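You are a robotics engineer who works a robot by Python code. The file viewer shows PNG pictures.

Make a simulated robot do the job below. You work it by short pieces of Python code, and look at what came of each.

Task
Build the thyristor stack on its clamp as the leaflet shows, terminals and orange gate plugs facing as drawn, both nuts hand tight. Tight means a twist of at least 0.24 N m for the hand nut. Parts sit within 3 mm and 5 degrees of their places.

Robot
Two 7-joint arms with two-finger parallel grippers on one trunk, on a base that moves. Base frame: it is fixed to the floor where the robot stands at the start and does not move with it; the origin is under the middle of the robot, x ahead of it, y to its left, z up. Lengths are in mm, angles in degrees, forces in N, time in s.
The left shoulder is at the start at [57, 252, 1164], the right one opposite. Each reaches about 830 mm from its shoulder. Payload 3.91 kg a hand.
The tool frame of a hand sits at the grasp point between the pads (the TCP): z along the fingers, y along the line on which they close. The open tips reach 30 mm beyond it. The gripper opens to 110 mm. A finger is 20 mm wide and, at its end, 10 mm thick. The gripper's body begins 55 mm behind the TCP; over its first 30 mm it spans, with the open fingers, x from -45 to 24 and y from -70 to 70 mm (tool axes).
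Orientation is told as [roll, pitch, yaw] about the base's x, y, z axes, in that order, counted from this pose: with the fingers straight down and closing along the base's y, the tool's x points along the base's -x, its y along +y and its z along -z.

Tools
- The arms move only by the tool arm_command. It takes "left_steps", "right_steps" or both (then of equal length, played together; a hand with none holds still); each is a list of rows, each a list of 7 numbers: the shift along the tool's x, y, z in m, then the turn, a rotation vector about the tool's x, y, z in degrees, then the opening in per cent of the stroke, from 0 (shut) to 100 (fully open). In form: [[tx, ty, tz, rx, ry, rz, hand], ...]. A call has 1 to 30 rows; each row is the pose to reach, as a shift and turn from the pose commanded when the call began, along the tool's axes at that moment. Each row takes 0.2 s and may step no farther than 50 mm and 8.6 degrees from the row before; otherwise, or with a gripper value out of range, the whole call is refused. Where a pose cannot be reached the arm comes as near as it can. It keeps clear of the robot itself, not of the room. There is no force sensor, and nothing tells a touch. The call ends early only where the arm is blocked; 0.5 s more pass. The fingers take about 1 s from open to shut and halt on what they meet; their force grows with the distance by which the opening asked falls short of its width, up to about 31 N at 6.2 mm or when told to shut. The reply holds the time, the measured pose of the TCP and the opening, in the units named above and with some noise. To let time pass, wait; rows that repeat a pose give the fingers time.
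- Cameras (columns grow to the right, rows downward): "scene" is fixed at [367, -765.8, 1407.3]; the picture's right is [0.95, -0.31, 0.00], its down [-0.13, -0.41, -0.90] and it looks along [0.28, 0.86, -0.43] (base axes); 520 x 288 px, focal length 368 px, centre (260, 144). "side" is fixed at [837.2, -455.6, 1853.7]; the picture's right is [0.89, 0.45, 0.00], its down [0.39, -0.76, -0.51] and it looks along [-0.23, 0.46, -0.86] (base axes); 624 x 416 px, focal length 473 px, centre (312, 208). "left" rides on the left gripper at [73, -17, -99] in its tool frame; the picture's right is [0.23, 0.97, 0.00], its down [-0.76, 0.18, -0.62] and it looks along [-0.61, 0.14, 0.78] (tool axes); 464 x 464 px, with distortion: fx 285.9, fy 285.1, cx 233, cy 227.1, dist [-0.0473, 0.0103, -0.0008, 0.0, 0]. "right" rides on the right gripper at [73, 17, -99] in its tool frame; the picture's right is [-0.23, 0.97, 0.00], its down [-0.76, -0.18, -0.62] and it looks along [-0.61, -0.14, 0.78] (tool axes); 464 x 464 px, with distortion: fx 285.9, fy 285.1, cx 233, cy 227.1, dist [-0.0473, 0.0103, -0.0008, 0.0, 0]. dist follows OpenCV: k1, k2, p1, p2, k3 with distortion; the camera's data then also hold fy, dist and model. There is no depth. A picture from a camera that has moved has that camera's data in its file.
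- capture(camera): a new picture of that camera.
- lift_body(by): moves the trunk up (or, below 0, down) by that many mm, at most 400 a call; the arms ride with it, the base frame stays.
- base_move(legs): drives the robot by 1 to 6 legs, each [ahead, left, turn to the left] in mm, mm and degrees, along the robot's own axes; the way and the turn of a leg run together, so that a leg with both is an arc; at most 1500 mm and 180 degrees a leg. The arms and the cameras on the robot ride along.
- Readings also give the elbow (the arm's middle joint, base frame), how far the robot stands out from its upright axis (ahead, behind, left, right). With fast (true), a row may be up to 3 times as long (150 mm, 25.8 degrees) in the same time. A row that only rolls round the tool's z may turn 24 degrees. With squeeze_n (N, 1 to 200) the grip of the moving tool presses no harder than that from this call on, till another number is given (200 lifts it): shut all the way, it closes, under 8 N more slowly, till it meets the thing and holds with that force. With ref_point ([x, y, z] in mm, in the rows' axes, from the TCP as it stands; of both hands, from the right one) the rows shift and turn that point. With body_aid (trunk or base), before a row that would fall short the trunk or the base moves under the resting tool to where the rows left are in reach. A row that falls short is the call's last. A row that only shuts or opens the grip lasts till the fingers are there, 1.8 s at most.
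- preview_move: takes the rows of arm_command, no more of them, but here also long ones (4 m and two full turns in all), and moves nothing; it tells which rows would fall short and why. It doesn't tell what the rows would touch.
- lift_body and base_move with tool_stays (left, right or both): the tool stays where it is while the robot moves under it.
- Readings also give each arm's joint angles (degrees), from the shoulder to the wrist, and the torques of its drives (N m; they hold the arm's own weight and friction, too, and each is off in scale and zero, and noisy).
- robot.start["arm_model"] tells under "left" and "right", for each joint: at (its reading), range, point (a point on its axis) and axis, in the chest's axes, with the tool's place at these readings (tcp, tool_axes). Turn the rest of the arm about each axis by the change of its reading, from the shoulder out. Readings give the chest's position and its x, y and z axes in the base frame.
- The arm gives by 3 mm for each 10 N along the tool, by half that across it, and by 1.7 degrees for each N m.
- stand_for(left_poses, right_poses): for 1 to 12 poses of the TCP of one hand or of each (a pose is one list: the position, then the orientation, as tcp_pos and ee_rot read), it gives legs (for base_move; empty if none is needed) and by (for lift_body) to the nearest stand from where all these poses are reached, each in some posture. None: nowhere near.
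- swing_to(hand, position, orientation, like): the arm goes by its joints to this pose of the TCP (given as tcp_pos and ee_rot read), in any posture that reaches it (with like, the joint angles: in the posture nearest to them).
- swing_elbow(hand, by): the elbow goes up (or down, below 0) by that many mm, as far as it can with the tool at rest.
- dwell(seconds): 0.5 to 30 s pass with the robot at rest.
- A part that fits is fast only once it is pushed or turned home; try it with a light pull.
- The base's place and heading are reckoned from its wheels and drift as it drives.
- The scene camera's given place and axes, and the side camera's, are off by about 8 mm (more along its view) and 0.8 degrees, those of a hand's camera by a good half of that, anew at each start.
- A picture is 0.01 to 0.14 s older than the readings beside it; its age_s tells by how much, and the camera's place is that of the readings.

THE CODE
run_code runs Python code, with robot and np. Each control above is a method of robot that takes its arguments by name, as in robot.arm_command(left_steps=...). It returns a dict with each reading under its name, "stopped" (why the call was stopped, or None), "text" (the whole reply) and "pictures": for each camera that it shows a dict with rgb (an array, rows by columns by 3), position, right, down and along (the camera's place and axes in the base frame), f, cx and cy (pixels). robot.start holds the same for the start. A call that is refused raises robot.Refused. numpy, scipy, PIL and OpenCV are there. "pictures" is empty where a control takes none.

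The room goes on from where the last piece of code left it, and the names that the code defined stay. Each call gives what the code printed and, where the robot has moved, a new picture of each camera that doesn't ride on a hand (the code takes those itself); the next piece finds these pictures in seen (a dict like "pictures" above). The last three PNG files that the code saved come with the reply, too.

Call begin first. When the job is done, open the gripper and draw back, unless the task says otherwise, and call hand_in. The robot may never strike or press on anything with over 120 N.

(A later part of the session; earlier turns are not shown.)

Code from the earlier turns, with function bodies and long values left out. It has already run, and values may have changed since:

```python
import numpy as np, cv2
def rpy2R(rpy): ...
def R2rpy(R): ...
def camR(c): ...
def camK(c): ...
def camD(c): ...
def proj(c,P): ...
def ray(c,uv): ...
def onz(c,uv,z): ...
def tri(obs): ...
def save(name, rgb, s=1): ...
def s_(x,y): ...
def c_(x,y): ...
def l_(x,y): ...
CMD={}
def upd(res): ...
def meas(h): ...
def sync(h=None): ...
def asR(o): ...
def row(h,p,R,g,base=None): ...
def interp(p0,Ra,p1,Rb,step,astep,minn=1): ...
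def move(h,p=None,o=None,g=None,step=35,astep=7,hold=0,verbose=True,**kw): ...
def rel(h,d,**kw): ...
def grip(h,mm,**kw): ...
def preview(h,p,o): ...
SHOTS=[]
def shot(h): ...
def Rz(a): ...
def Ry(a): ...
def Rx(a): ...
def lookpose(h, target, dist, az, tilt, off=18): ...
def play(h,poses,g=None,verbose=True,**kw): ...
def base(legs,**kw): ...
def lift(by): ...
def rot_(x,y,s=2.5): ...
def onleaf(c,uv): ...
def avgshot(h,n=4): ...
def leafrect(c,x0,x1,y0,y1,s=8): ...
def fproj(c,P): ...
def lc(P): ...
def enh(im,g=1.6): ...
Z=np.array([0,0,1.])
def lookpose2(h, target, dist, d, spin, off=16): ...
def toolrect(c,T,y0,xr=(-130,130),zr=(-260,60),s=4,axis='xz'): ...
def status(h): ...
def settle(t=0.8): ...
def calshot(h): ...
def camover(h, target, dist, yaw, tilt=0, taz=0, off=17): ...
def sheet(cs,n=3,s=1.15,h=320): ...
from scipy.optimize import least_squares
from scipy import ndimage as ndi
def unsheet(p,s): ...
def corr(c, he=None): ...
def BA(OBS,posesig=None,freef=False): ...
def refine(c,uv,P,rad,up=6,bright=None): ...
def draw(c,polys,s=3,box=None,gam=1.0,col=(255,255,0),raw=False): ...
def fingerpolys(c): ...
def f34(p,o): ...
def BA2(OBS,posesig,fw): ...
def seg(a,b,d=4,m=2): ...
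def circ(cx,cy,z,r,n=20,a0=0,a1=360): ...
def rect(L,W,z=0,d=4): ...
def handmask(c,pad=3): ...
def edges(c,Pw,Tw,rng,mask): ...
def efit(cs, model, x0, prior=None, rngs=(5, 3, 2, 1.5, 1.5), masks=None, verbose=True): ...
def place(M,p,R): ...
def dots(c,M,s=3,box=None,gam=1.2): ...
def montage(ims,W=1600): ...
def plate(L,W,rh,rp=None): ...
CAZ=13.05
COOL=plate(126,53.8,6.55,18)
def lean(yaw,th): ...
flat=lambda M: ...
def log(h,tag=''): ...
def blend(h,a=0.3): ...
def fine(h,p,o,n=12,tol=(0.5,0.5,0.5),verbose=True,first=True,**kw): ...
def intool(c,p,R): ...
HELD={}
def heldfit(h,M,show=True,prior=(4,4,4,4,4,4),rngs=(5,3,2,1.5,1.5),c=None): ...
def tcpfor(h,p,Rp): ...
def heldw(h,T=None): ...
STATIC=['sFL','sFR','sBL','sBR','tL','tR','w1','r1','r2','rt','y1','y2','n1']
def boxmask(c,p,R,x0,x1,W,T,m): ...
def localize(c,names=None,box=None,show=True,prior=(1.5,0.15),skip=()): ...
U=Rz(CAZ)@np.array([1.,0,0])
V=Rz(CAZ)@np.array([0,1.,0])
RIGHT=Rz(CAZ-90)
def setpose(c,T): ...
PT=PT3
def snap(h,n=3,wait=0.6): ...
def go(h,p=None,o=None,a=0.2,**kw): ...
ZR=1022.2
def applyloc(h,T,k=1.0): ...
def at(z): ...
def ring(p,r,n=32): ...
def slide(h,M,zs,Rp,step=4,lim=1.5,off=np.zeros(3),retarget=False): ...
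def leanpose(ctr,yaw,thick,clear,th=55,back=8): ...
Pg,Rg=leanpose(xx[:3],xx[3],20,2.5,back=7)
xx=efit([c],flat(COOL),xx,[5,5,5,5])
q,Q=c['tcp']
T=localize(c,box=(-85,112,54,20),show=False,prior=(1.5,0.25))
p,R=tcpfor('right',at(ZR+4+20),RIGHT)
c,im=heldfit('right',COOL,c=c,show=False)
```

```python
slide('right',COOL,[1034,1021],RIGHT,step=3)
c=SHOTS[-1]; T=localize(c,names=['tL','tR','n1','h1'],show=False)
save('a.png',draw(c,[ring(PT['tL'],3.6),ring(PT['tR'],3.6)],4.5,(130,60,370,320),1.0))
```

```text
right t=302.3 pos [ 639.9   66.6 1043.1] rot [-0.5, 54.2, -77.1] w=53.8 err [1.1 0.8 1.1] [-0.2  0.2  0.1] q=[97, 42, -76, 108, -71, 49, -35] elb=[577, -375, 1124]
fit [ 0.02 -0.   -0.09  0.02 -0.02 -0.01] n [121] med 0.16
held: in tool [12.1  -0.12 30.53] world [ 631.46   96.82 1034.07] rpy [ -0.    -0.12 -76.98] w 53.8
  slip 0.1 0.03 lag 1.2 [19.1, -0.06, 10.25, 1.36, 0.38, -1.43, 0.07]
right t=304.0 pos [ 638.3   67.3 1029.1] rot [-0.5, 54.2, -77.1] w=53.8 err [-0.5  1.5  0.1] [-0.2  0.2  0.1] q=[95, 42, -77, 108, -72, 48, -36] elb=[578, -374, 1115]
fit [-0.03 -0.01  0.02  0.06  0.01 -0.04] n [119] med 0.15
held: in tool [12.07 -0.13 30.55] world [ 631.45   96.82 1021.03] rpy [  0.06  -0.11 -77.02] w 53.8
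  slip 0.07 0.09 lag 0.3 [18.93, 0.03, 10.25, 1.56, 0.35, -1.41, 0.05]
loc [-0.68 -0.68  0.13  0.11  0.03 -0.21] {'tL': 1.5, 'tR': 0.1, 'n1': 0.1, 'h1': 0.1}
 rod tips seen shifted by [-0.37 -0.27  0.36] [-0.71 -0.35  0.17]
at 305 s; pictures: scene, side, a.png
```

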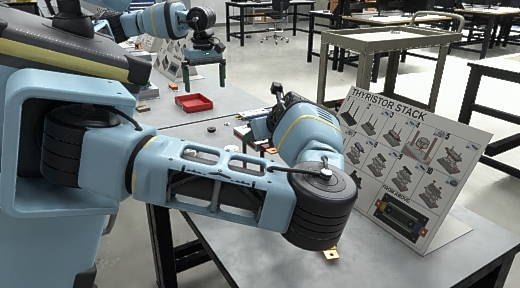

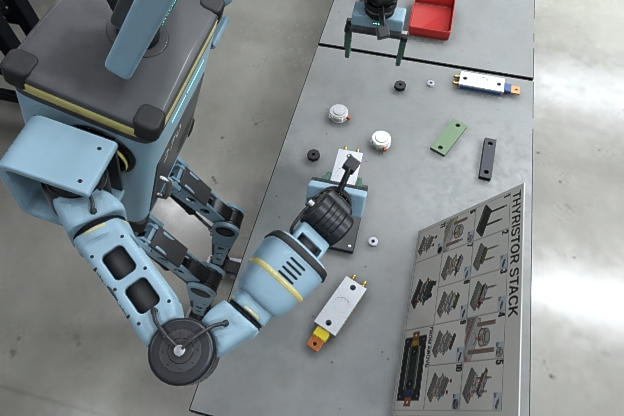

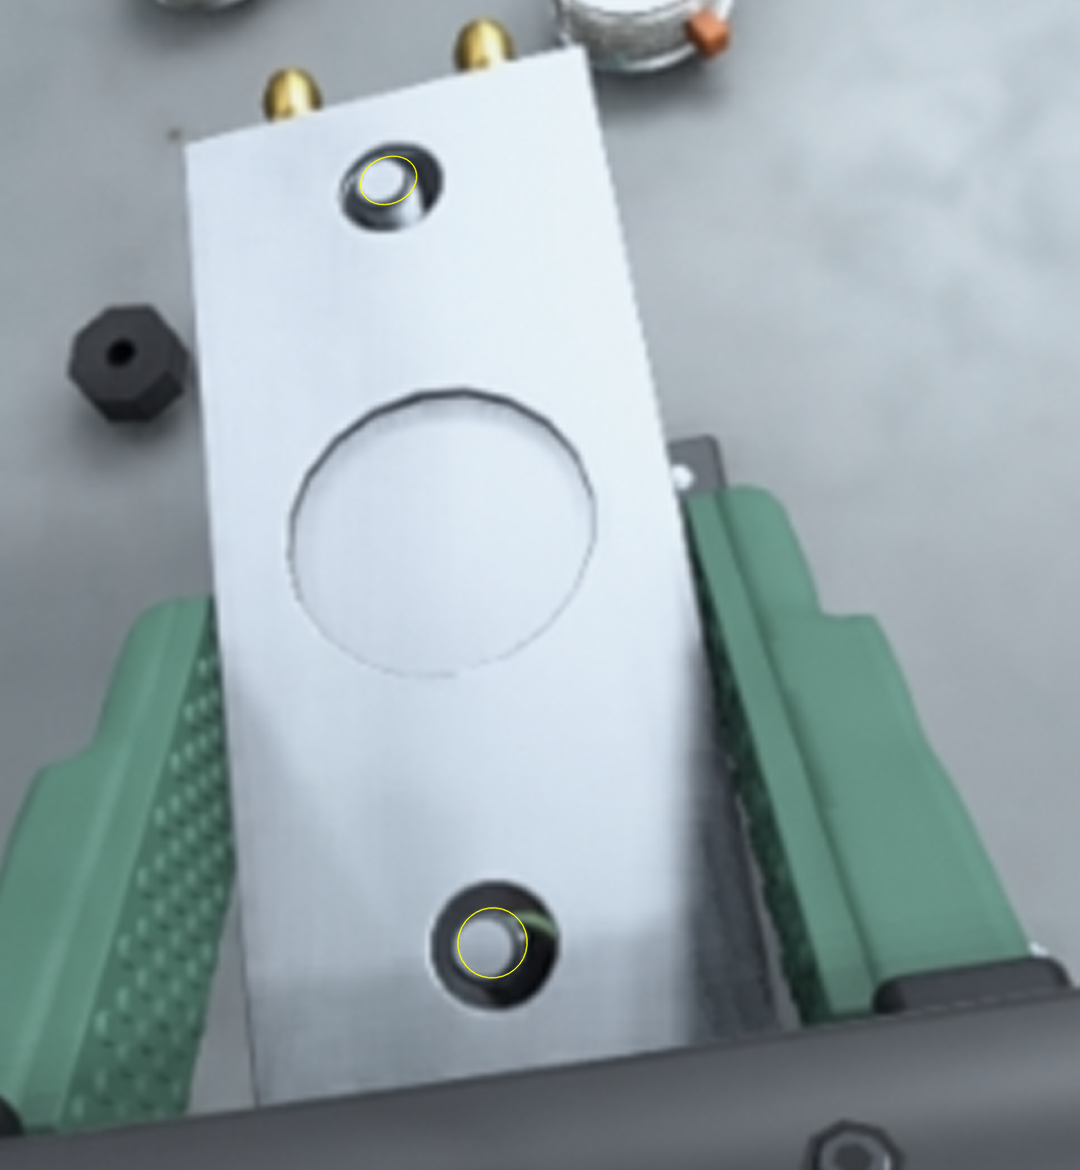

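```python
p,R=CMD['right']; CMD['right']=(p+0.65*U+0.15*V,R)
p,R=tcpfor('right',at(1019),RIGHT); move('right',p,R,step=2)
slide('right',COOL,[1005,975,940,895],RIGHT,step=4)
```

```text
right t=305.0 pos [ 639.3   66.  1027.5] rot [-0.5, 54.2, -77.1] w=53.8 err [0.4 0.  0.6] [-0.3  0.1  0.1] q=[95, 42, -77, 108, -72, 48, -36] elb=[578, -374, 1115]
right t=306.3 pos [ 637.8   66.4 1013.6] rot [-0.5, 54.2, -77.1] w=53.8 err [-1.1  0.4  0.7] [-0.3  0.1  0.1] q=[94, 42, -79, 108, -72, 46, -37] elb=[578, -376, 1113]
fit [-0.1   0.05  0.21 -0.11  0.04  0.11] n [117] med 0.15
held: in tool [11.97 -0.07 30.76] world [ 631.45   97.1  1004.8 ] rpy [ -0.11   0.04 -76.84] w 53.8
  slip 0.24 0.16 lag 1.0 [18.89, -0.06, 10.33, 1.8, 0.38, -1.43, 0.1]
right t=308.8 pos [638.6  66.3 983.7] rot [-0.5, 54.2, -77.0] w=53.8 err [-0.3  0.3  0.8] [-0.3  0.1  0.2] q=[91, 42, -80, 107, -74, 45, -40] elb=[574, -377, 1098]
fit [ 0.11  0.   -0.2   0.01 -0.14  0.03] n [105] med 0.12
held: in tool [12.08 -0.07 30.56] world [631.47  97.   975.  ] rpy [ -0.1   -0.1  -76.81] w 53.8
  slip 0.06 0.2 lag 0.9 [18.8, 0.23, 10.25, 2.42, 0.4, -1.32, 0.09]
right t=311.3 pos [638.   67.  948.8] rot [-0.5, 54.1, -77.1] w=53.8 err [-0.9  1.   0.9] [-0.4  0.1  0.1] q=[88, 42, -80, 105, -75, 43, -43] elb=[569, -375, 1077]
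fit [ 0.02  0.03 -0.02 -0.14 -0.01  0.03] n [101] med 0.14
held: in tool [12.1  -0.04 30.54] world [631.5   97.01 940.03] rpy [ -0.23  -0.11 -76.78] w 53.8
  slip 0.09 0.31 lag 1.3 [18.7, 1.03, 10.19, 2.9, 0.44, -1.27, 0.08]
right t=314.7 pos [638.6  65.9 903.6] rot [-0.5, 54.1, -77.1] w=53.8 err [-0.3 -0.1  0.7] [-0.4  0.1  0.1] q=[83, 40, -81, 101, -75, 41, -49] elb=[561, -371, 1058]
fit [ 0.15  0.03 -0.3  -0.08 -0.13  0.02] n [100] med 0.12
held: in tool [12.25 -0.01 30.25] world [631.57  96.86 895.32] rpy [ -0.31  -0.24 -76.75] w 53.8
  slip 0.37 0.44 lag 0.3 [18.21, 0.4, 9.74, 3.56, 0.45, -1.16, 0.08]
at 315 s; pictures: scene, side, a.png
```

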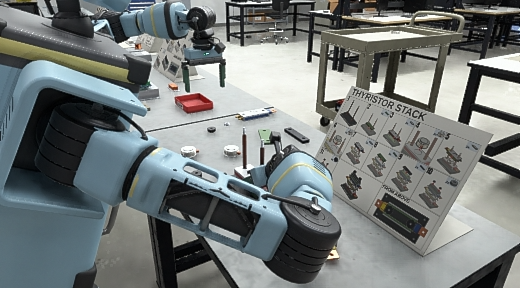

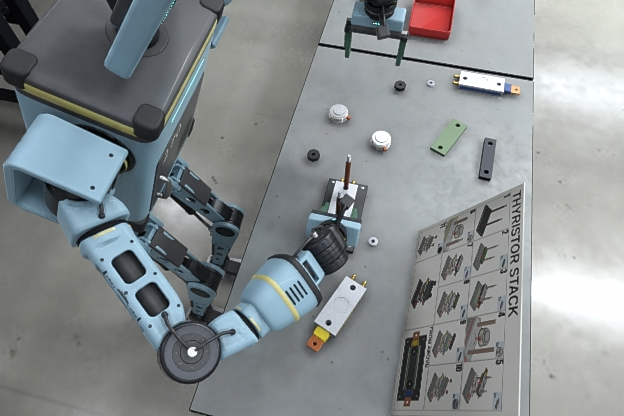

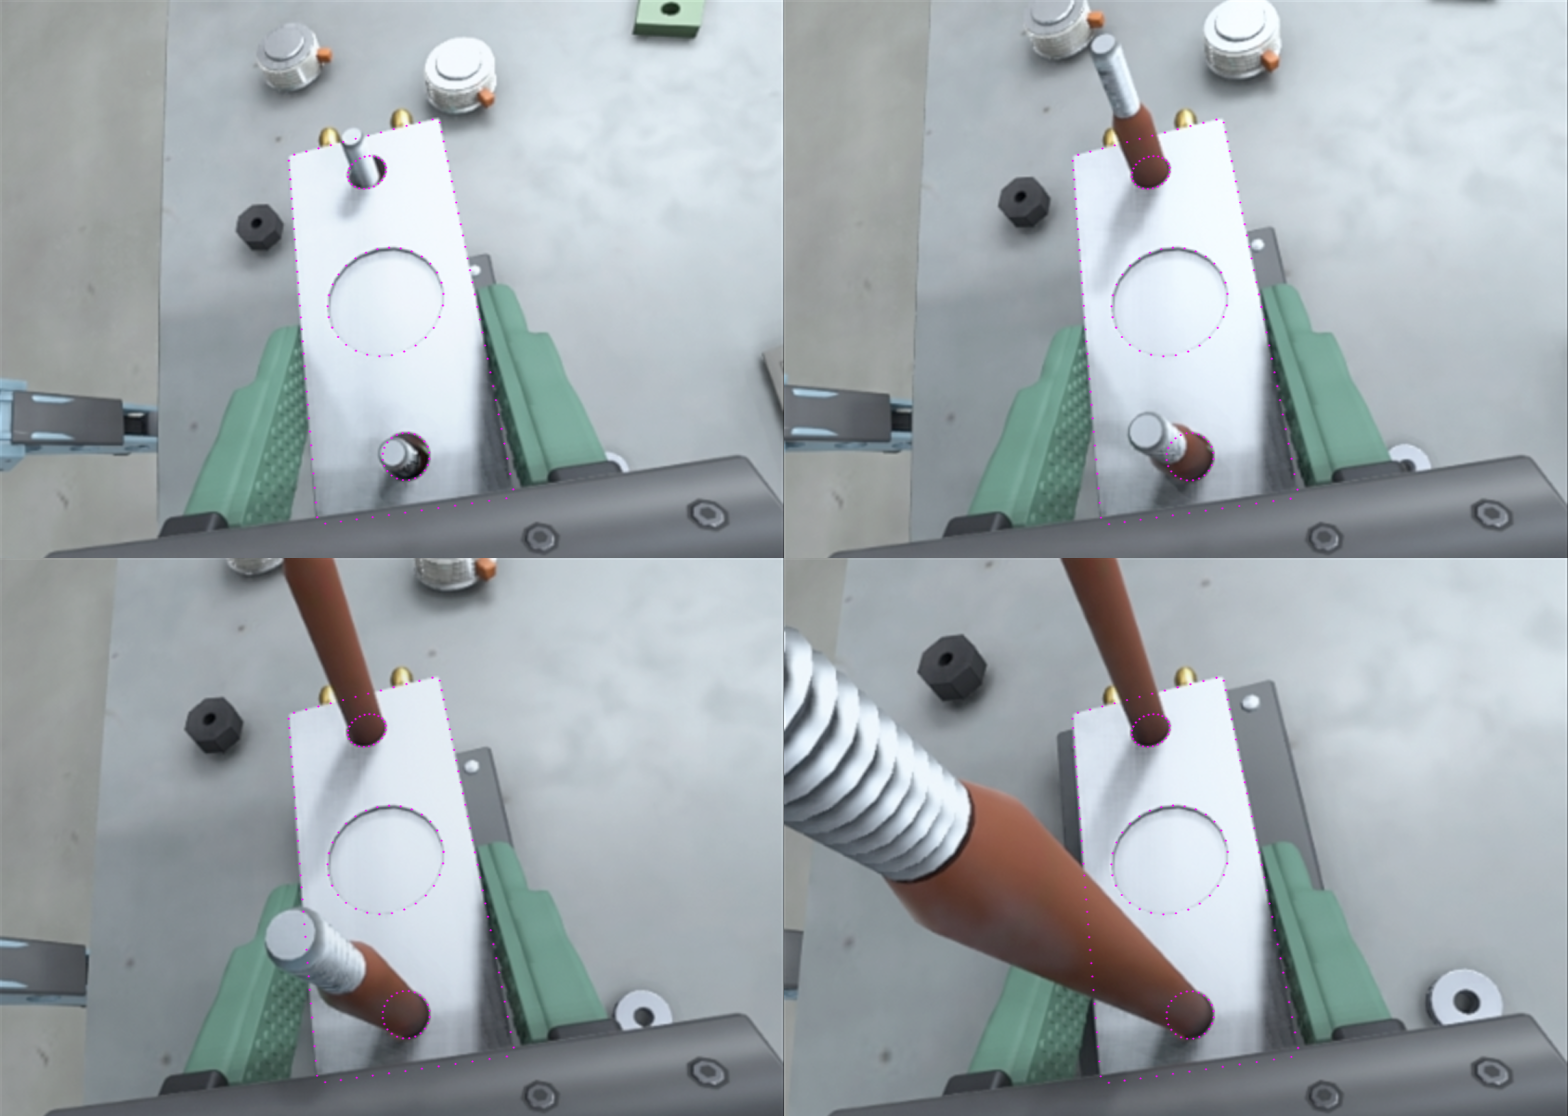

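```python
def torq(h,n=3):
    return np.mean([settle(0.5)[h+'_joint torques'] for i in range(n)],0)
def setz(h,z,step=3):
    p,R=CMD[h]; p=p.copy(); p[2]+=z-heldw(h,CMD[h])[0][2]; move(h,p,R,step=step,verbose=False)
for z in(888,886,884.5,883.5):
    setz('right',z); t=torq('right',2); print(z,meas('right')[0]-CMD['right'][0],t)
grip('right',70)
rel('right',[0,0,4],step=3,verbose=False); rel('right',-70*CMD['right'][1][:,2],step=12)
c=snap('right'); T=localize(c,show=False); applyloc('right',T); setpose(c,CMD['right']); xx=efit([c],flat(COOL),np.r_[at(884.4),CAZ-90],[5,5,5,5])
save('a.png',dots(c,flat(COOL)(xx,c),3,(0,0,464,330))); REDPOSE=xx
```

```text
888 [-0.76  1.22  1.67] [18.2   0.59  9.64  3.49  0.44 -1.14  0.07]
886 [-1.46  0.02  2.37] [16.27  1.62  8.57  3.18  0.21 -0.65  0.11]
884.5 [-0.96 -0.48  2.67] [14.74  1.42  7.11  2.44  0.01 -0.27  0.16]
883.5 [-1.06 -0.58  3.67] [13.88  1.79  5.98  1.86 -0.2   0.08  0.22]
right t=322.4 pos [638.   66.3 891.6] rot [-0.3, 54.4, -77.0] w=70.0 err [-0.9  0.3  0.5] [-0.  0.  0.] q=[81, 40, -81, 100, -75, 40, -50] elb=[558, -368, 1051]
right t=324.8 pos [650.6  10.9 936.5] rot [-0.3, 54.4, -77.0] w=70.0 err [-1.4  0.3  0.7] [-0.  0.  0.] q=[84, 49, -78, 105, -68, 45, -54] elb=[547, -412, 1078]
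loc [ 0.29 -0.82  0.79 -0.1  -0.02 -0.06] {'sFL': 4.1, 'sFR': 0.1, 'sBL': 0.1, 'w1': 0.1, 'n1': 0.0}
 rod tips seen shifted by [ 0.46 -0.83  0.5 ] [ 0.37 -0.85  0.66]
fit [630.92  96.75 886.76 -76.72] n [118] med 0.09
at 325 s; pictures: scene, side, a.png
```

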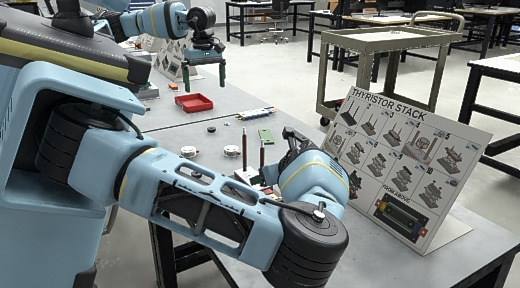

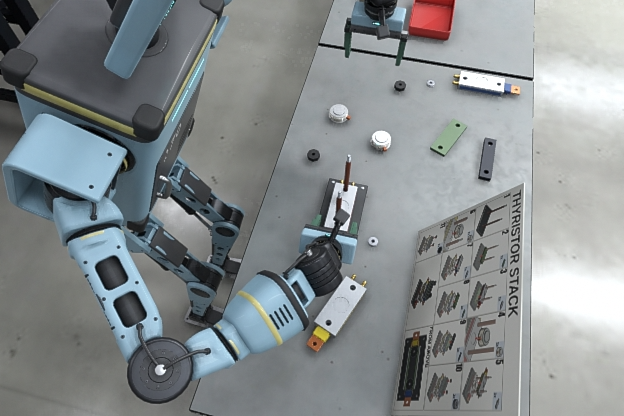

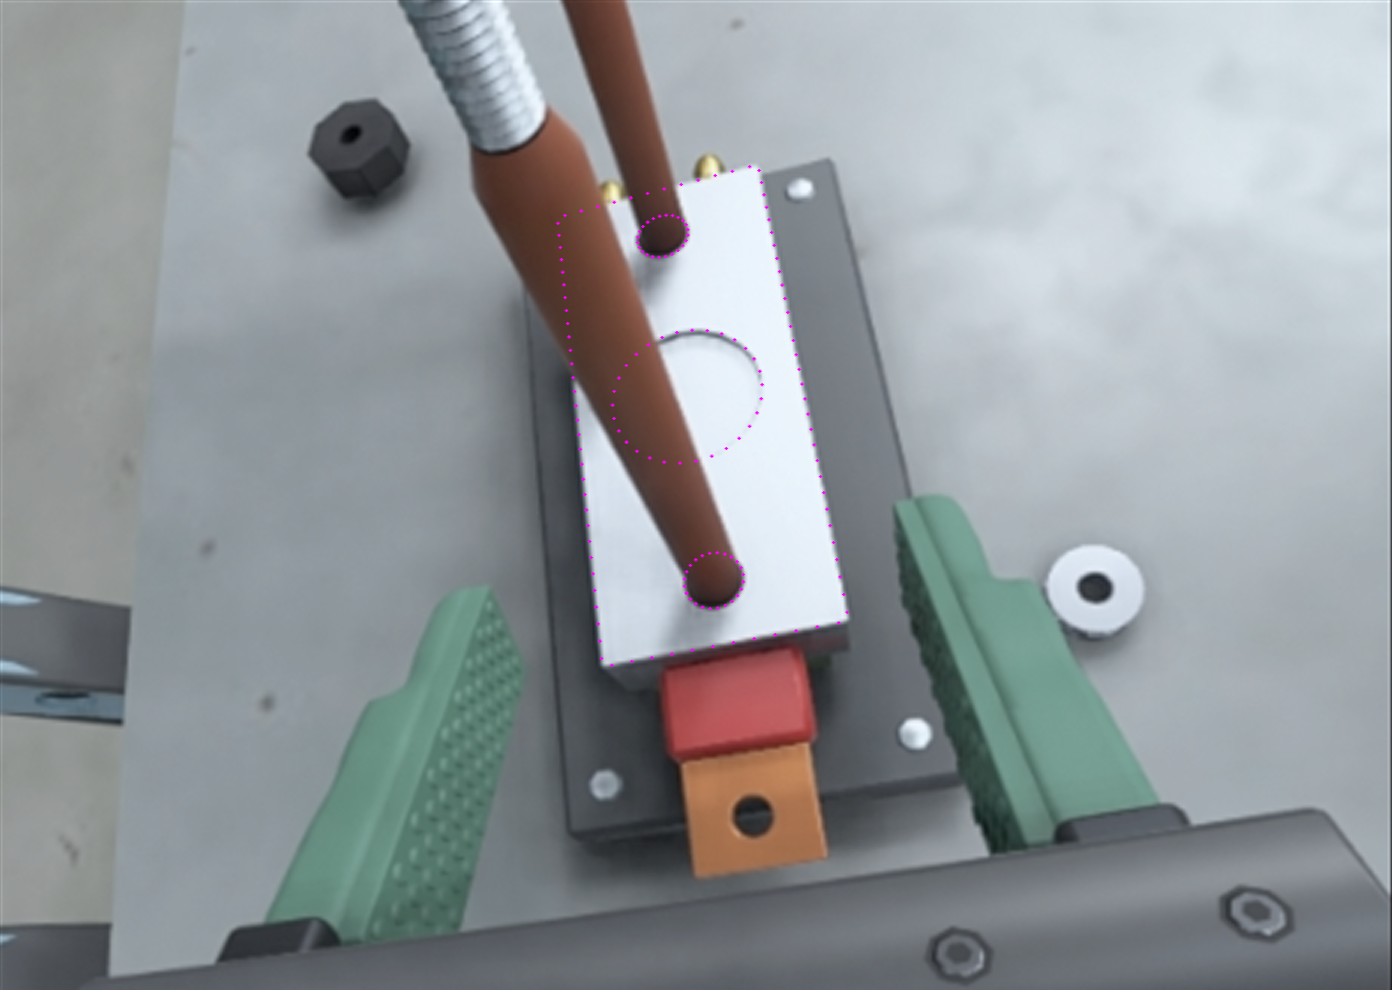

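```python
ZT=838.4
rel('right',-60*V+30*Z,step=15); go('right',[640,-220,1050],lean(-77,40),g=100)
sync('left')
PS=[]
for tg,yaw,dist,tilt,taz in [([620,360,860],160,230,0,0),([620,360,860],100,230,0,0),([555,385,860],103,260,25,-77),([490,395,860],200,230,0,0)]:
    p,R=camover('left',tg,dist,yaw,tilt,taz); go('left',p,R,a=0.4); PS.append(snap('left'))
save('a.png',sheet(PS,2),1.7)
```

```text
right t=326.8 pos [664.6 -46.8 967.8] rot [-0.2, 54.4, -77.0] w=70.0 err [-0.6  0.1  2.7] [-0.1 -0.  -0.1] q=[84, 57, -73, 106, -61, 52, -59] elb=[526, -451, 1094]
right t=328.5 pos [ 638.2 -219.9 1054.3] rot [-0.1, 39.9, -77.1] w=110.0 err [-1.8  0.1  4.3] [-0.1  0.1 -0. ] q=[92, 82, -67, 114, -56, 74, -61] elb=[430, -538, 1173]
left t=330.6 pos [612.4 363.9 980.8] rot [-0.1, 0.0, 159.9] w=109.8 err [ 0.   2.9 -0.2] [ 0.1 -0.  -0.1] q=[119, 47, -103, 99, -86, 82, 18] elb=[355, 525, 1213]
left t=333.3 pos [615.8 367.4 981. ] rot [-0.1, 0.1, 99.8] w=109.8 err [-1.3  0.3  0. ] [-0.1 -0.1 -0.2] q=[118, 47, -102, 98, -86, 83, -43] elb=[352, 527, 1206]
left t=335.3 pos [541.5 446.5 996.8] rot [-0.2, 25.0, 102.9] w=109.8 err [0.2 0.7 0.8] [ 0.  -0.2 -0. ] q=[112, 72, -94, 102, -68, 75, -64] elb=[219, 579, 1184]
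left t=339.4 pos [481.9 390.7 982.2] rot [-0.3, -0.2, -160.2] w=109.8 err [-1.6 -0.2  1.2] [ 0.2  0.3 -0.2] q=[118, 68, -101, 125, -91, 85, 63] elb=[238, 576, 1199]
at 340 s; pictures: scene, side, a.png
```

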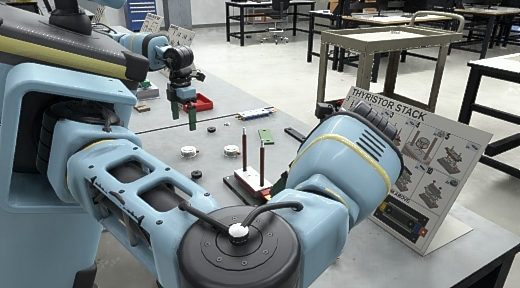

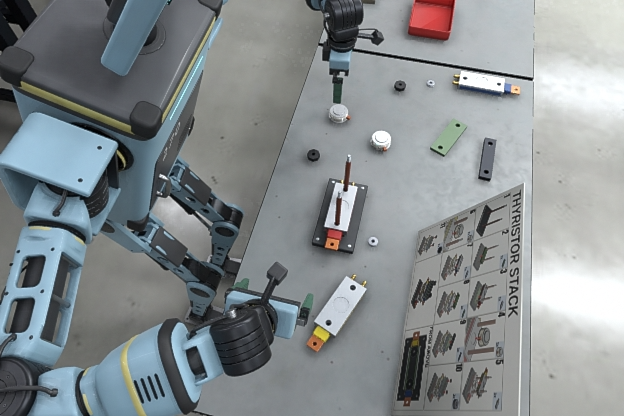

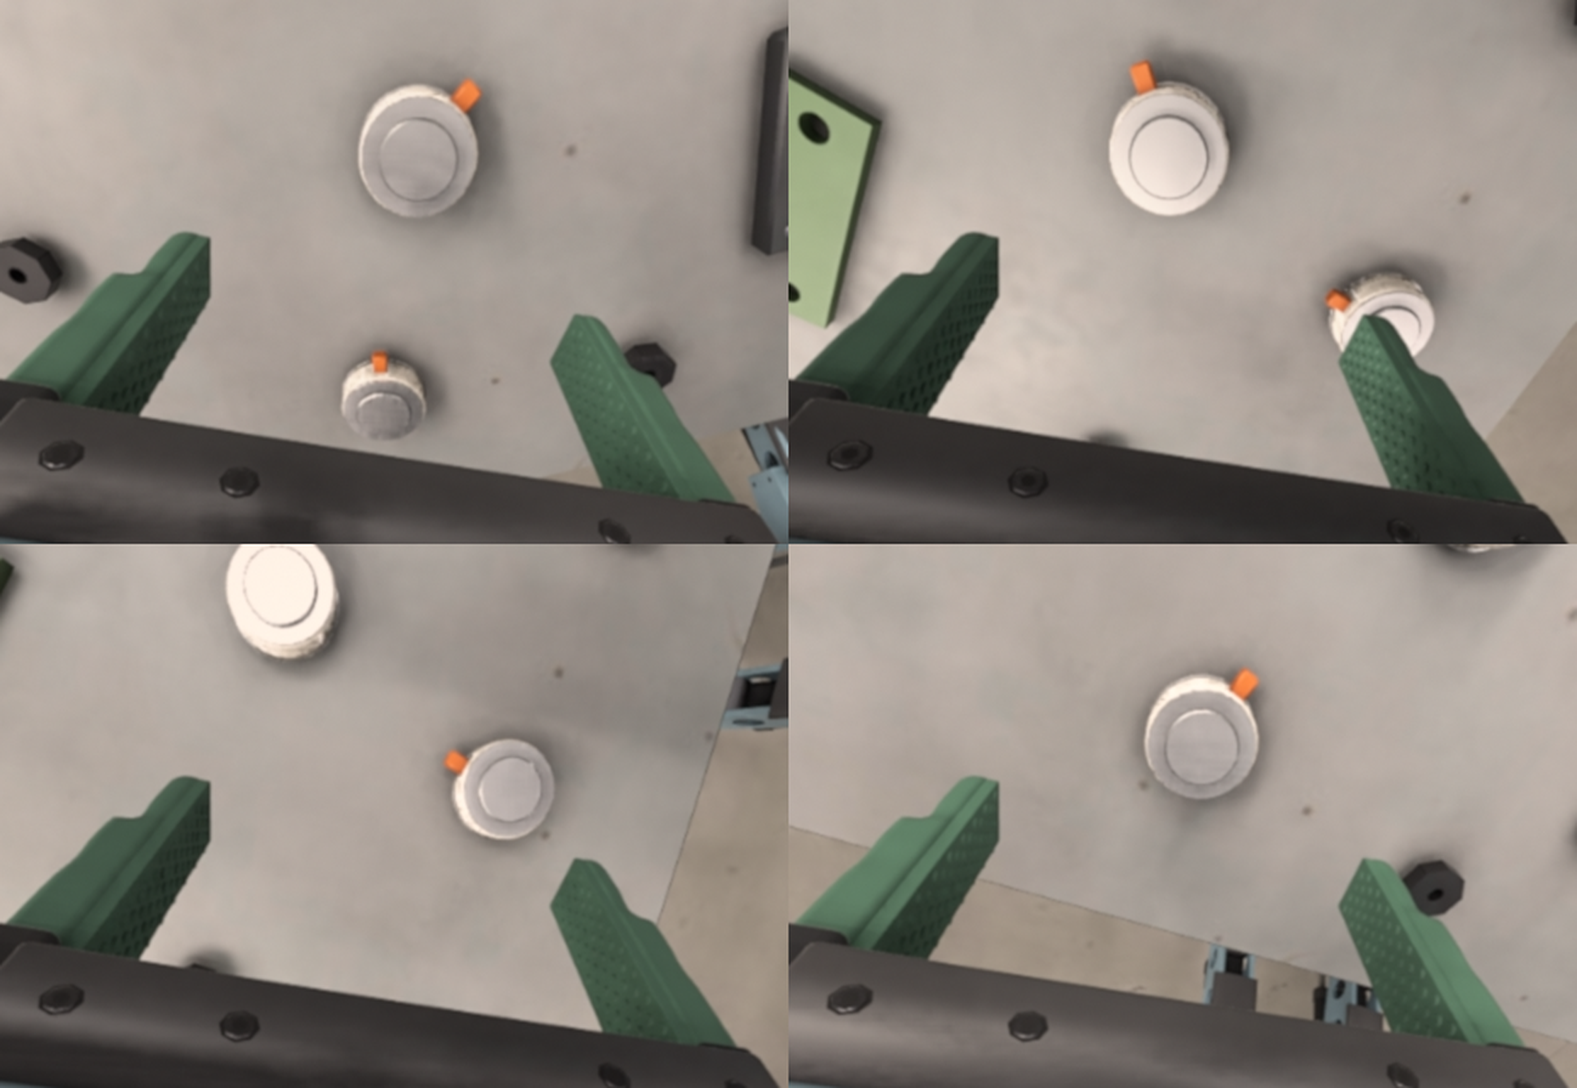

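```python
def orange(c,uv,rad=25):
    im=cv2.resize(c['rgb'],None,fx=4,fy=4,interpolation=cv2.INTER_CUBIC).astype(float); r,g,b=im[...,0],im[...,1],im[...,2]
    s=(r-b)/(r+20); yy,xx_=np.mgrid[:im.shape[0],:im.shape[1]]; X=(xx_+.5)/4-.5; Y=(yy+.5)/4-.5
    m=(s>0.38)&(r>g*1.3)&(g>b*1.1)&((X-uv[0])**2+(Y-uv[1])**2<rad**2)
    lab,n=ndi.label(m)
    if n==0: return None
    k=np.argmax(ndi.sum(m,lab,range(1,n+1)))+1; m=lab==k
    return np.array([X[m].mean(),Y[m].mean()]),m.sum()/16
u17=lambda x,y:unsheet((x,y),1.7)
PB,e=tri([(corr(PS[0]),u17(418,157)),(corr(PS[1]),u17(1168,156)),(corr(PS[2]),u17(280,586))]); print(PB,e)
PA,e=tri([(corr(PS[0]),u17(384,413)),(corr(PS[2]),u17(511,788)),(corr(PS[3]),u17(1202,746))]); print(PA,e)
gB,e=tri([(corr(PS[0]),orange(PS[0],u17(467,95))[0]),(corr(PS[1]),orange(PS[1],u17(1143,77))[0])]); print(gB,e,gB-PB,np.degrees(np.arctan2(*(gB-PB)[1::-1])))
gA,e=tri([(corr(PS[i]),orange(PS[i],u17(*q))[0]) for i,q in [(0,(380,362)),(1,(1338,300)),(2,(455,762)),(3,(1244,684))]]); print(gA,e,gA-PA,np.degrees(np.arctan2(*(gA-PA)[1::-1])))
def puckmd(x,c):
    v=x[:2]-c['position'][:2]; a=np.degrees(np.arctan2(v[1],v[0]))
    return np.vstack([circ(x[0],x[1],x[2],x[3],36),circ(x[0],x[1],x[2]-x[5],x[4],30,a-80,a+80)])
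ims=[]
for P0,cs in[(PB,PS[:2]),(PA,PS[2:])]:
    xx=efit(cs,puckmd,np.r_[P0,17,25,3],[3,3,3,2,2,1],rngs=(2.5,2,1.5,1.5))
    ims+=[dots(c,puckmd(xx,c),5) for c in cs]
save('a.png',montage(ims,1300))
```

```text
[631.64 349.1  860.76] [array([0.8, 1.2]), array([-0.4, -0.7]), array([-0.9,  0.8])]
[488.82 384.42 861.26] [array([0.2, 0.1]), array([-0.9,  0.8]), array([0.6, 0.9])]
[651.55 326.92 849.  ] [array([-0.3,  0.5]), array([-0.3, -0.5])] [ 19.91 -22.18 -11.76] -48.08500219656571
[519.76 382.91 851.1 ] [array([0. , 0.8]), array([ 0.1, -0.8]), array([-0.4,  0.4]), array([ 0.1, -0.5])] [ 30.95  -1.52 -10.15] -2.8085300929657775
fit [630.98 350.02 860.08  16.71  25.75   2.74] n [58, 59] med 0.19
fit [487.65 384.13 858.3   16.69  26.45   4.61] n [65, 63] med 0.18
at 340 s; pictures: a.png
```

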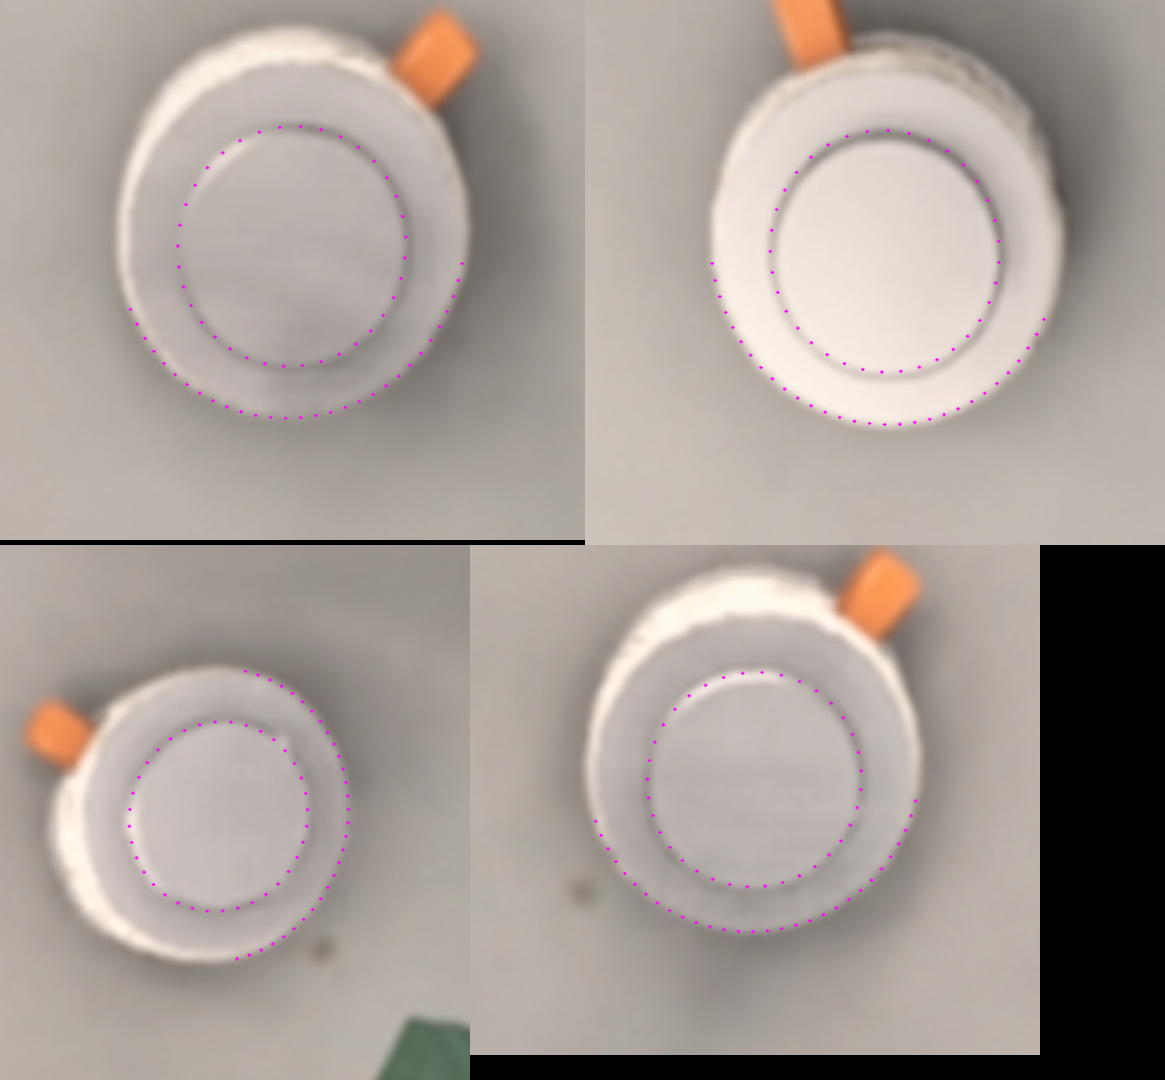

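```python
def puckgrip(ctr,plugaz,rel_az=40,th=-4,off=4,ztip=10):
    xa=plugaz+rel_az; Rg=lean(xa+180,th); d=Rz(xa)@[1,0,0]
    tip=np.array([ctr[0],ctr[1],ZT+ztip])+(off+7*np.sin(np.radians(th)))*d
    return tip-30*Rg[:,2],Rg
Pg,Rg=puckgrip([631.0,349.5],-48)
go('left',Pg+[0,0,100],Rg,g=80/1.1,a=0.3); go('left',Pg+[0,0,40],Rg,a=0.3,step=15)
c1=snap('left'); move('left',Pg+[0,0,22],Rg,step=8); c2=snap('left')
xx=efit([c1,c2],puckmd,np.r_[631,349.5,865,16.5,25.3,3],[3,3,4,1,1,0.5],rngs=(5,3,2,1.5,1.5))
save('a.png',montage([dots(c,puckmd(xx,c),4,(130,40,330,260)) for c in(c1,c2)]))
```

```text
left t=341.4 pos [636.8 347.6 979.7] rot [-0.2, -4.3, 172.1] w=80.0 err [ 0.3 -1.1  1.4] [0.2 0.3 0.1] q=[116, 40, -100, 90, -84, 87, 28] elb=[385, 500, 1205]
left t=342.8 pos [637.  349.  917.3] rot [-0.2, -4.2, 172.2] w=80.0 err [ 0.5  0.3 -1. ] [0.2 0.2 0.2] q=[111, 39, -103, 88, -88, 81, 28] elb=[390, 496, 1176]
left t=344.4 pos [637.7 349.2 900.5] rot [-0.1, -3.6, 172.2] w=80.0 err [1.2 0.5 0.2] [ 0.  -0.4  0.2] q=[109, 39, -103, 88, -90, 79, 28] elb=[389, 498, 1170]
fit [630.76 350.37 865.49  16.52  24.86   2.48] n [49, 53] med 0.16
at 345 s; pictures: scene, side, a.png
```

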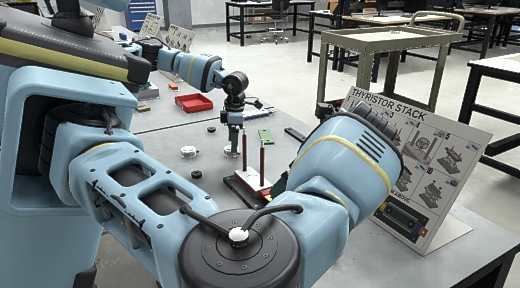

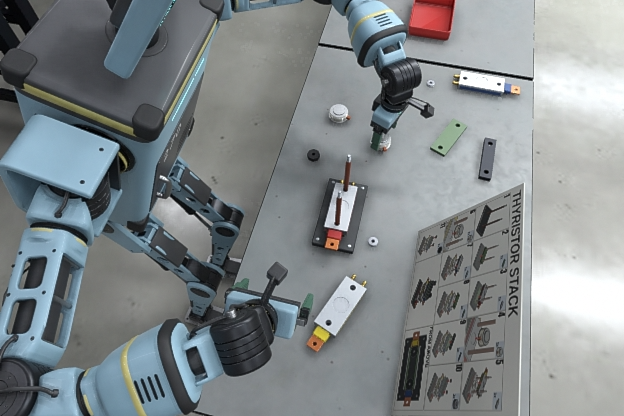

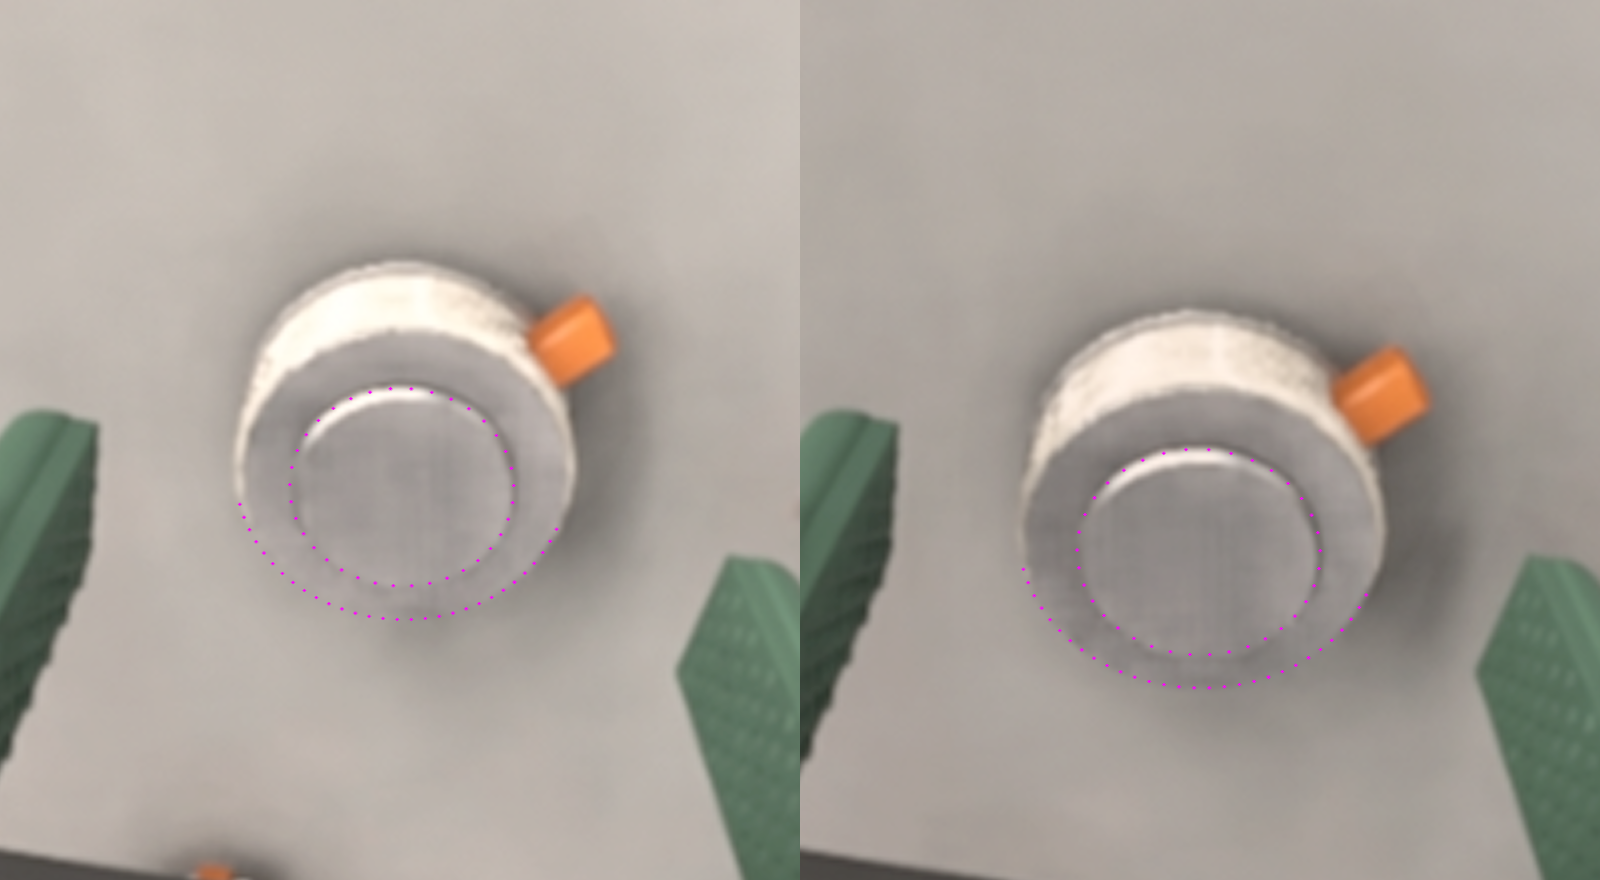

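```python
PBc=xx[:3].copy()
def plugaz(c,ctr,guess,zdown=14.5):
    uv=fproj(corr(c),ctr+31*(Rz(guess)@[1,0,0])-[0,0,zdown])[0]; o=orange(c,uv,28)
    # compare with the projected box of the plug
    def cen(a,zd):
        Q=np.array([[r,t,z] for r in(25.8,36) for t in(-3.7,3.7) for z in(-zd-3.5,-zd+3.5)])@Rz(a).T+ctr
        h=cv2.convexHull(fproj(corr(c),Q).astype(np.float32)); m=cv2.moments(h); return np.array([m['m10'],m['m01']])/m['m00'],m['m00']
    s=least_squares(lambda v:np.r_[cen(v[0],v[1])[0]-o[0],(v[1]-zdown)*0.3],[guess,zdown],diff_step=1e-3,x_scale=1)
    print('plug az',s.x,'res',s.fun,'area',o[1],cen(*s.x)[1]); return s.x[0]
pa=plugaz(c2,PBc,-48); plugaz(c1,PBc,-48)
Pg,Rg=puckgrip(PBc,pa); move('left',Pg+[0,0,8],Rg,step=6); move('left',Pg,Rg,step=3)
c3=snap('left'); grip('left',56); grip('left',0); c4=snap('left')
rel('left',[0,0,20],step=4); c5=snap('left')
save('a.png',montage([draw(c,[ring(PBc+[0,0,dz],16.5),ring(PBc+[0,0,dz-2.5],25)],3,(140,90,320,280),1.0) for c,dz in((c3,0),(c4,0),(c5,20))],1700))
```

```text
plug az [-47.45  11.18] res [ 0.76 -0.53 -1.  ] area 417.0 391.82787474803627
plug az [-48.99  12.89] res [ 0.5  -0.32 -0.48] area 352.3125 320.76663320860825
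left t=345.9 pos [636.5 350.7 885.8] rot [-0.1, -3.7, 172.6] w=80.0 err [ 0.2  1.1 -0.5] [ 0.1 -0.3  0. ] q=[108, 38, -104, 87, -90, 77, 28] elb=[391, 496, 1162]
left t=346.9 pos [637.1 349.4 876.6] rot [-0.2, -3.7, 172.5] w=80.0 err [ 0.8 -0.2 -1.7] [ 0.2 -0.3 -0.1] q=[107, 38, -104, 87, -91, 77, 28] elb=[393, 496, 1160]
left t=348.3 pos [637.1 349.2 876.7] rot [-0.1, -3.7, 172.5] w=56.2 err [ 0.8 -0.4 -1.6] [ 0.1 -0.3 -0.1] q=[107, 38, -104, 87, -91, 77, 28] elb=[393, 496, 1160]
left t=349.3 pos [637.  349.1 876.7] rot [-0.2, -3.7, 172.5] w=50.3 err [ 0.7 -0.5 -1.6] [ 0.2 -0.3 -0.1] q=[107, 38, -104, 87, -91, 77, 28] elb=[393, 496, 1160]
left t=351.2 pos [636.  350.6 898.8] rot [0.0, -3.6, 172.6] w=50.3 err [-0.3  1.   0.5] [-0.1 -0.4  0. ] q=[109, 39, -103, 88, -90, 79, 28] elb=[391, 498, 1167]
at 352 s; pictures: scene, side, a.png
```

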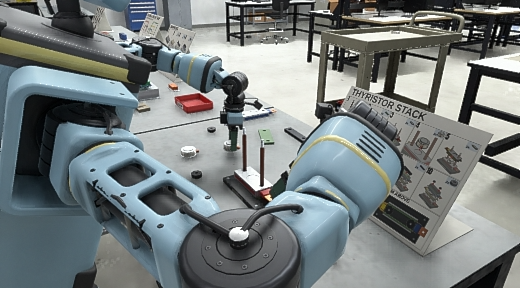

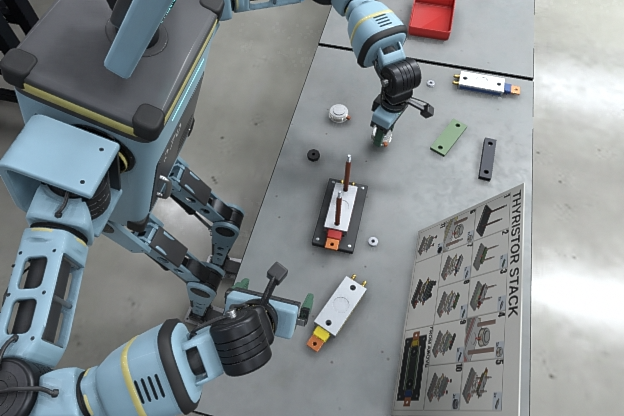

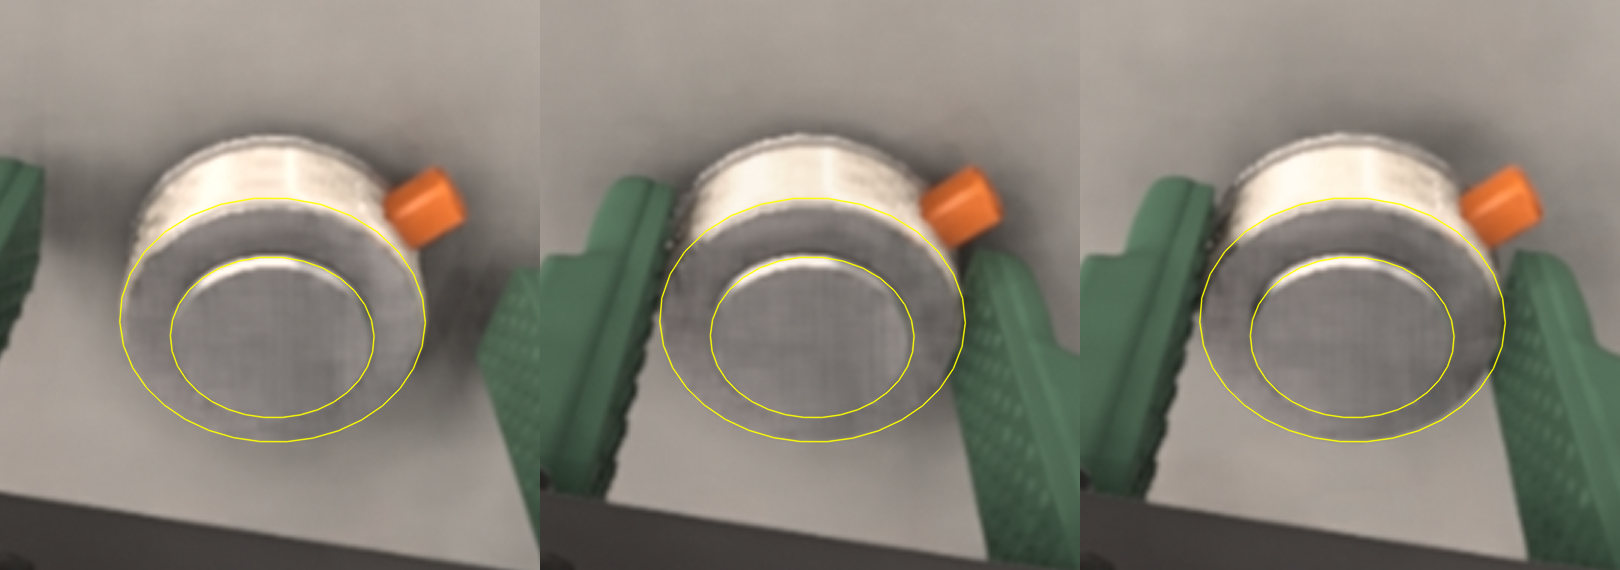

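```python
def puckfit(h,c,verbose=True):
    q,Q=c['tcp']; p,Rp=heldw(h,c['tcp'])
    md=lambda x,c:puckmd(np.r_[x[:3],16.5,24.9,2.5],c)
    x=efit([c],md,p,[2,2,0.5],rngs=(3,2,1.5,1.5)); az=plugaz(c,x,np.degrees(np.arctan2(Rp[1,0],Rp[0,0])),12.5)
    return x,az
HELD['left']=intool(c3,PBc,Rz(-48))
for c in(c3,c4,c5):
    x_,az_=puckfit('left',c); print(intool(c,x_,Rz(az_))[0],az_)
HELD['left']=intool(c5,x_,Rz(az_))
rel('left',[0,0,190],step=25)
sync('right')
for az,tilt,spin in[(65,68,0),(55,68,0),(65,68,45),(65,68,90),(65,65,180)]:
    d=Rz(az)@Ry(-tilt)@[0,0,-1]; p,R=lookpose2('right',at(935),290,d,spin); print(az,tilt,spin,p,R2rpy(R)); preview('right',p,R)
```

```text
fit [630.76 350.44 865.29] n [46] med 0.17
plug az [-45.42   9.62] res [ 0.46 -0.35 -0.86] area 520.0625 512.1047652589623
[-4.68 -0.07 13.4 ] -45.41807706908323
fit [630.95 351.   865.47] n [46] med 0.12
plug az [-45.55   9.63] res [ 0.45 -0.35 -0.86] area 526.75 513.8582987531554
[-4.59 -0.65 13.21] -45.55044446454338
fit [630.9  350.98 885.38] n [50] med 0.14
plug az [-45.27   9.64] res [ 0.44 -0.34 -0.86] area 509.3125 513.8489711862057
[-4.62 -0.62 13.3 ] -45.27138438094965
left t=353.9 pos [ 635.7  349.9 1087.7] rot [0.0, -3.7, 172.7] w=50.3 err [-0.6  0.3 -0.6] [-0.  -0.3  0.1] q=[126, 40, -96, 89, -77, 97, 28] elb=[380, 500, 1250]
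65 68 0 [ 570.15  -34.13 1041.75] [-16.29 -50.1   85.86]
right hand would fall short: row 9, 10, 11, 12 (row 9: joint 4 at its end (1 is at the shoulder); short by 5.0 mm and 4.0 degrees; the last pose is in reach with the trunk moved by 50.0 mm; with body_aid the robot looks for a place from which the rows are in reach)
55 68 0 [ 548.31  -21.5  1041.75] [-16.29 -50.1   75.86]
right hand would fall short: row 7, 8, 9, 10, 11 (row 7: joint 4 at its end (1 is at the shoulder); short by 9.0 mm and 6.0 degrees; no clear posture reaches the last pose from here; it does with the base -71.0 mm ahead and 71.0 to the left; it does with the tool turned by [-26.0, 13.0, -5.0] degrees about the base axes; with body_aid the robot looks for a place from which the rows are in reach)
65 68 45 [ 596.8   -51.95 1029.67] [ 43.76 -41.51  23.08]
every row is in reach
65 68 90 [ 603.76  -68.26 1000.36] [68.76 -6.38 -5.34]
every row is in reach
65 65 180 [556.82 -63.28 968.04] [ 55.25  74.07 -58.7 ]
every row is in reach
at 354 s; pictures: scene, side
```

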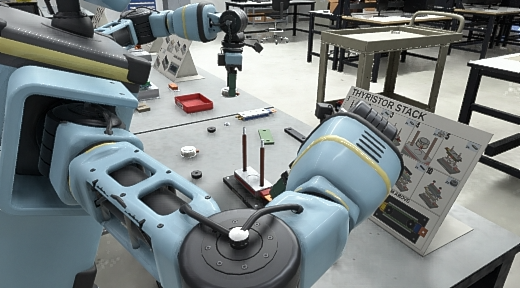

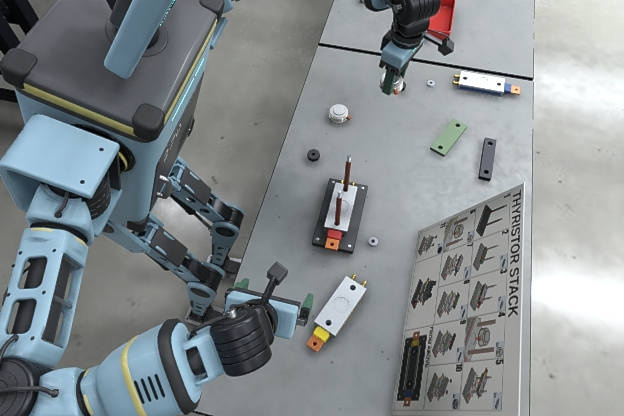

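```python
d=Rz(65)@Ry(-65)@[0,0,-1]; OBSP=lookpose2('right',at(935),300,d,180,off=20)
go('right',OBSP[0]+[0,-40,60],OBSP[1],a=0.4); go('right',*OBSP,a=0.4,step=15)
PLUGAZ=CAZ+180+40
HELD['left']=(HELD['left'][0],intool(c5,x_,Rz(-47))[1])
p,R=tcpfor('left',at(1062),Rz(PLUGAZ)); print(p,R2rpy(R)); go('left',p,R,step=25,a=0.3)
cl=snap('left'); cr=snap('right',wait=0)
Tl=localize(cl,show=False); Tr=localize(cr,show=False)
save('a.png',montage([draw(cl,[ring(at(886.5),18),ring(PT['tL'],4),ring(PT['tR'],4)],1.7),draw(cr,[ring(at(886.5),18),ring(PT['tL'],4),ring(PT['tR'],4)],1.7)]))
```

```text
TEXT: ['right hand out of reach, approached as far as the arm can: row 7 (row 7: joint 4 at its end (1 is at the shoulder); short by 9.0 mm and 3.0 degrees)']
STOPPED/SHORT None
right t=356.0 pos [ 570.7 -127.7 1041. ] rot [43.6, 70.6, -63.9] w=110.0 err [ 15.2 -21.7   2.5] [-8.4  2.9  5.9] q=[99, 93, -103, 144, -4, 4, -121] elb=[367, -564, 1176]
Traceback (most recent call last):
  File "code53", line 3, in <module>
    go('right',OBSP[0]+[0,-40,60],OBSP[1],a=0.4); go('right',*OBSP,a=0.4,step=15)
    ~~^^^^^^^^^^^^^^^^^^^^^^^^^^^^^^^^^^^^^^^^^^
  File "code36", line 22, in go
    r=move(h,p,o,**kw); blend(h,a); return r
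RuntimeError: move stopped
at 356 s; pictures: scene, side
```

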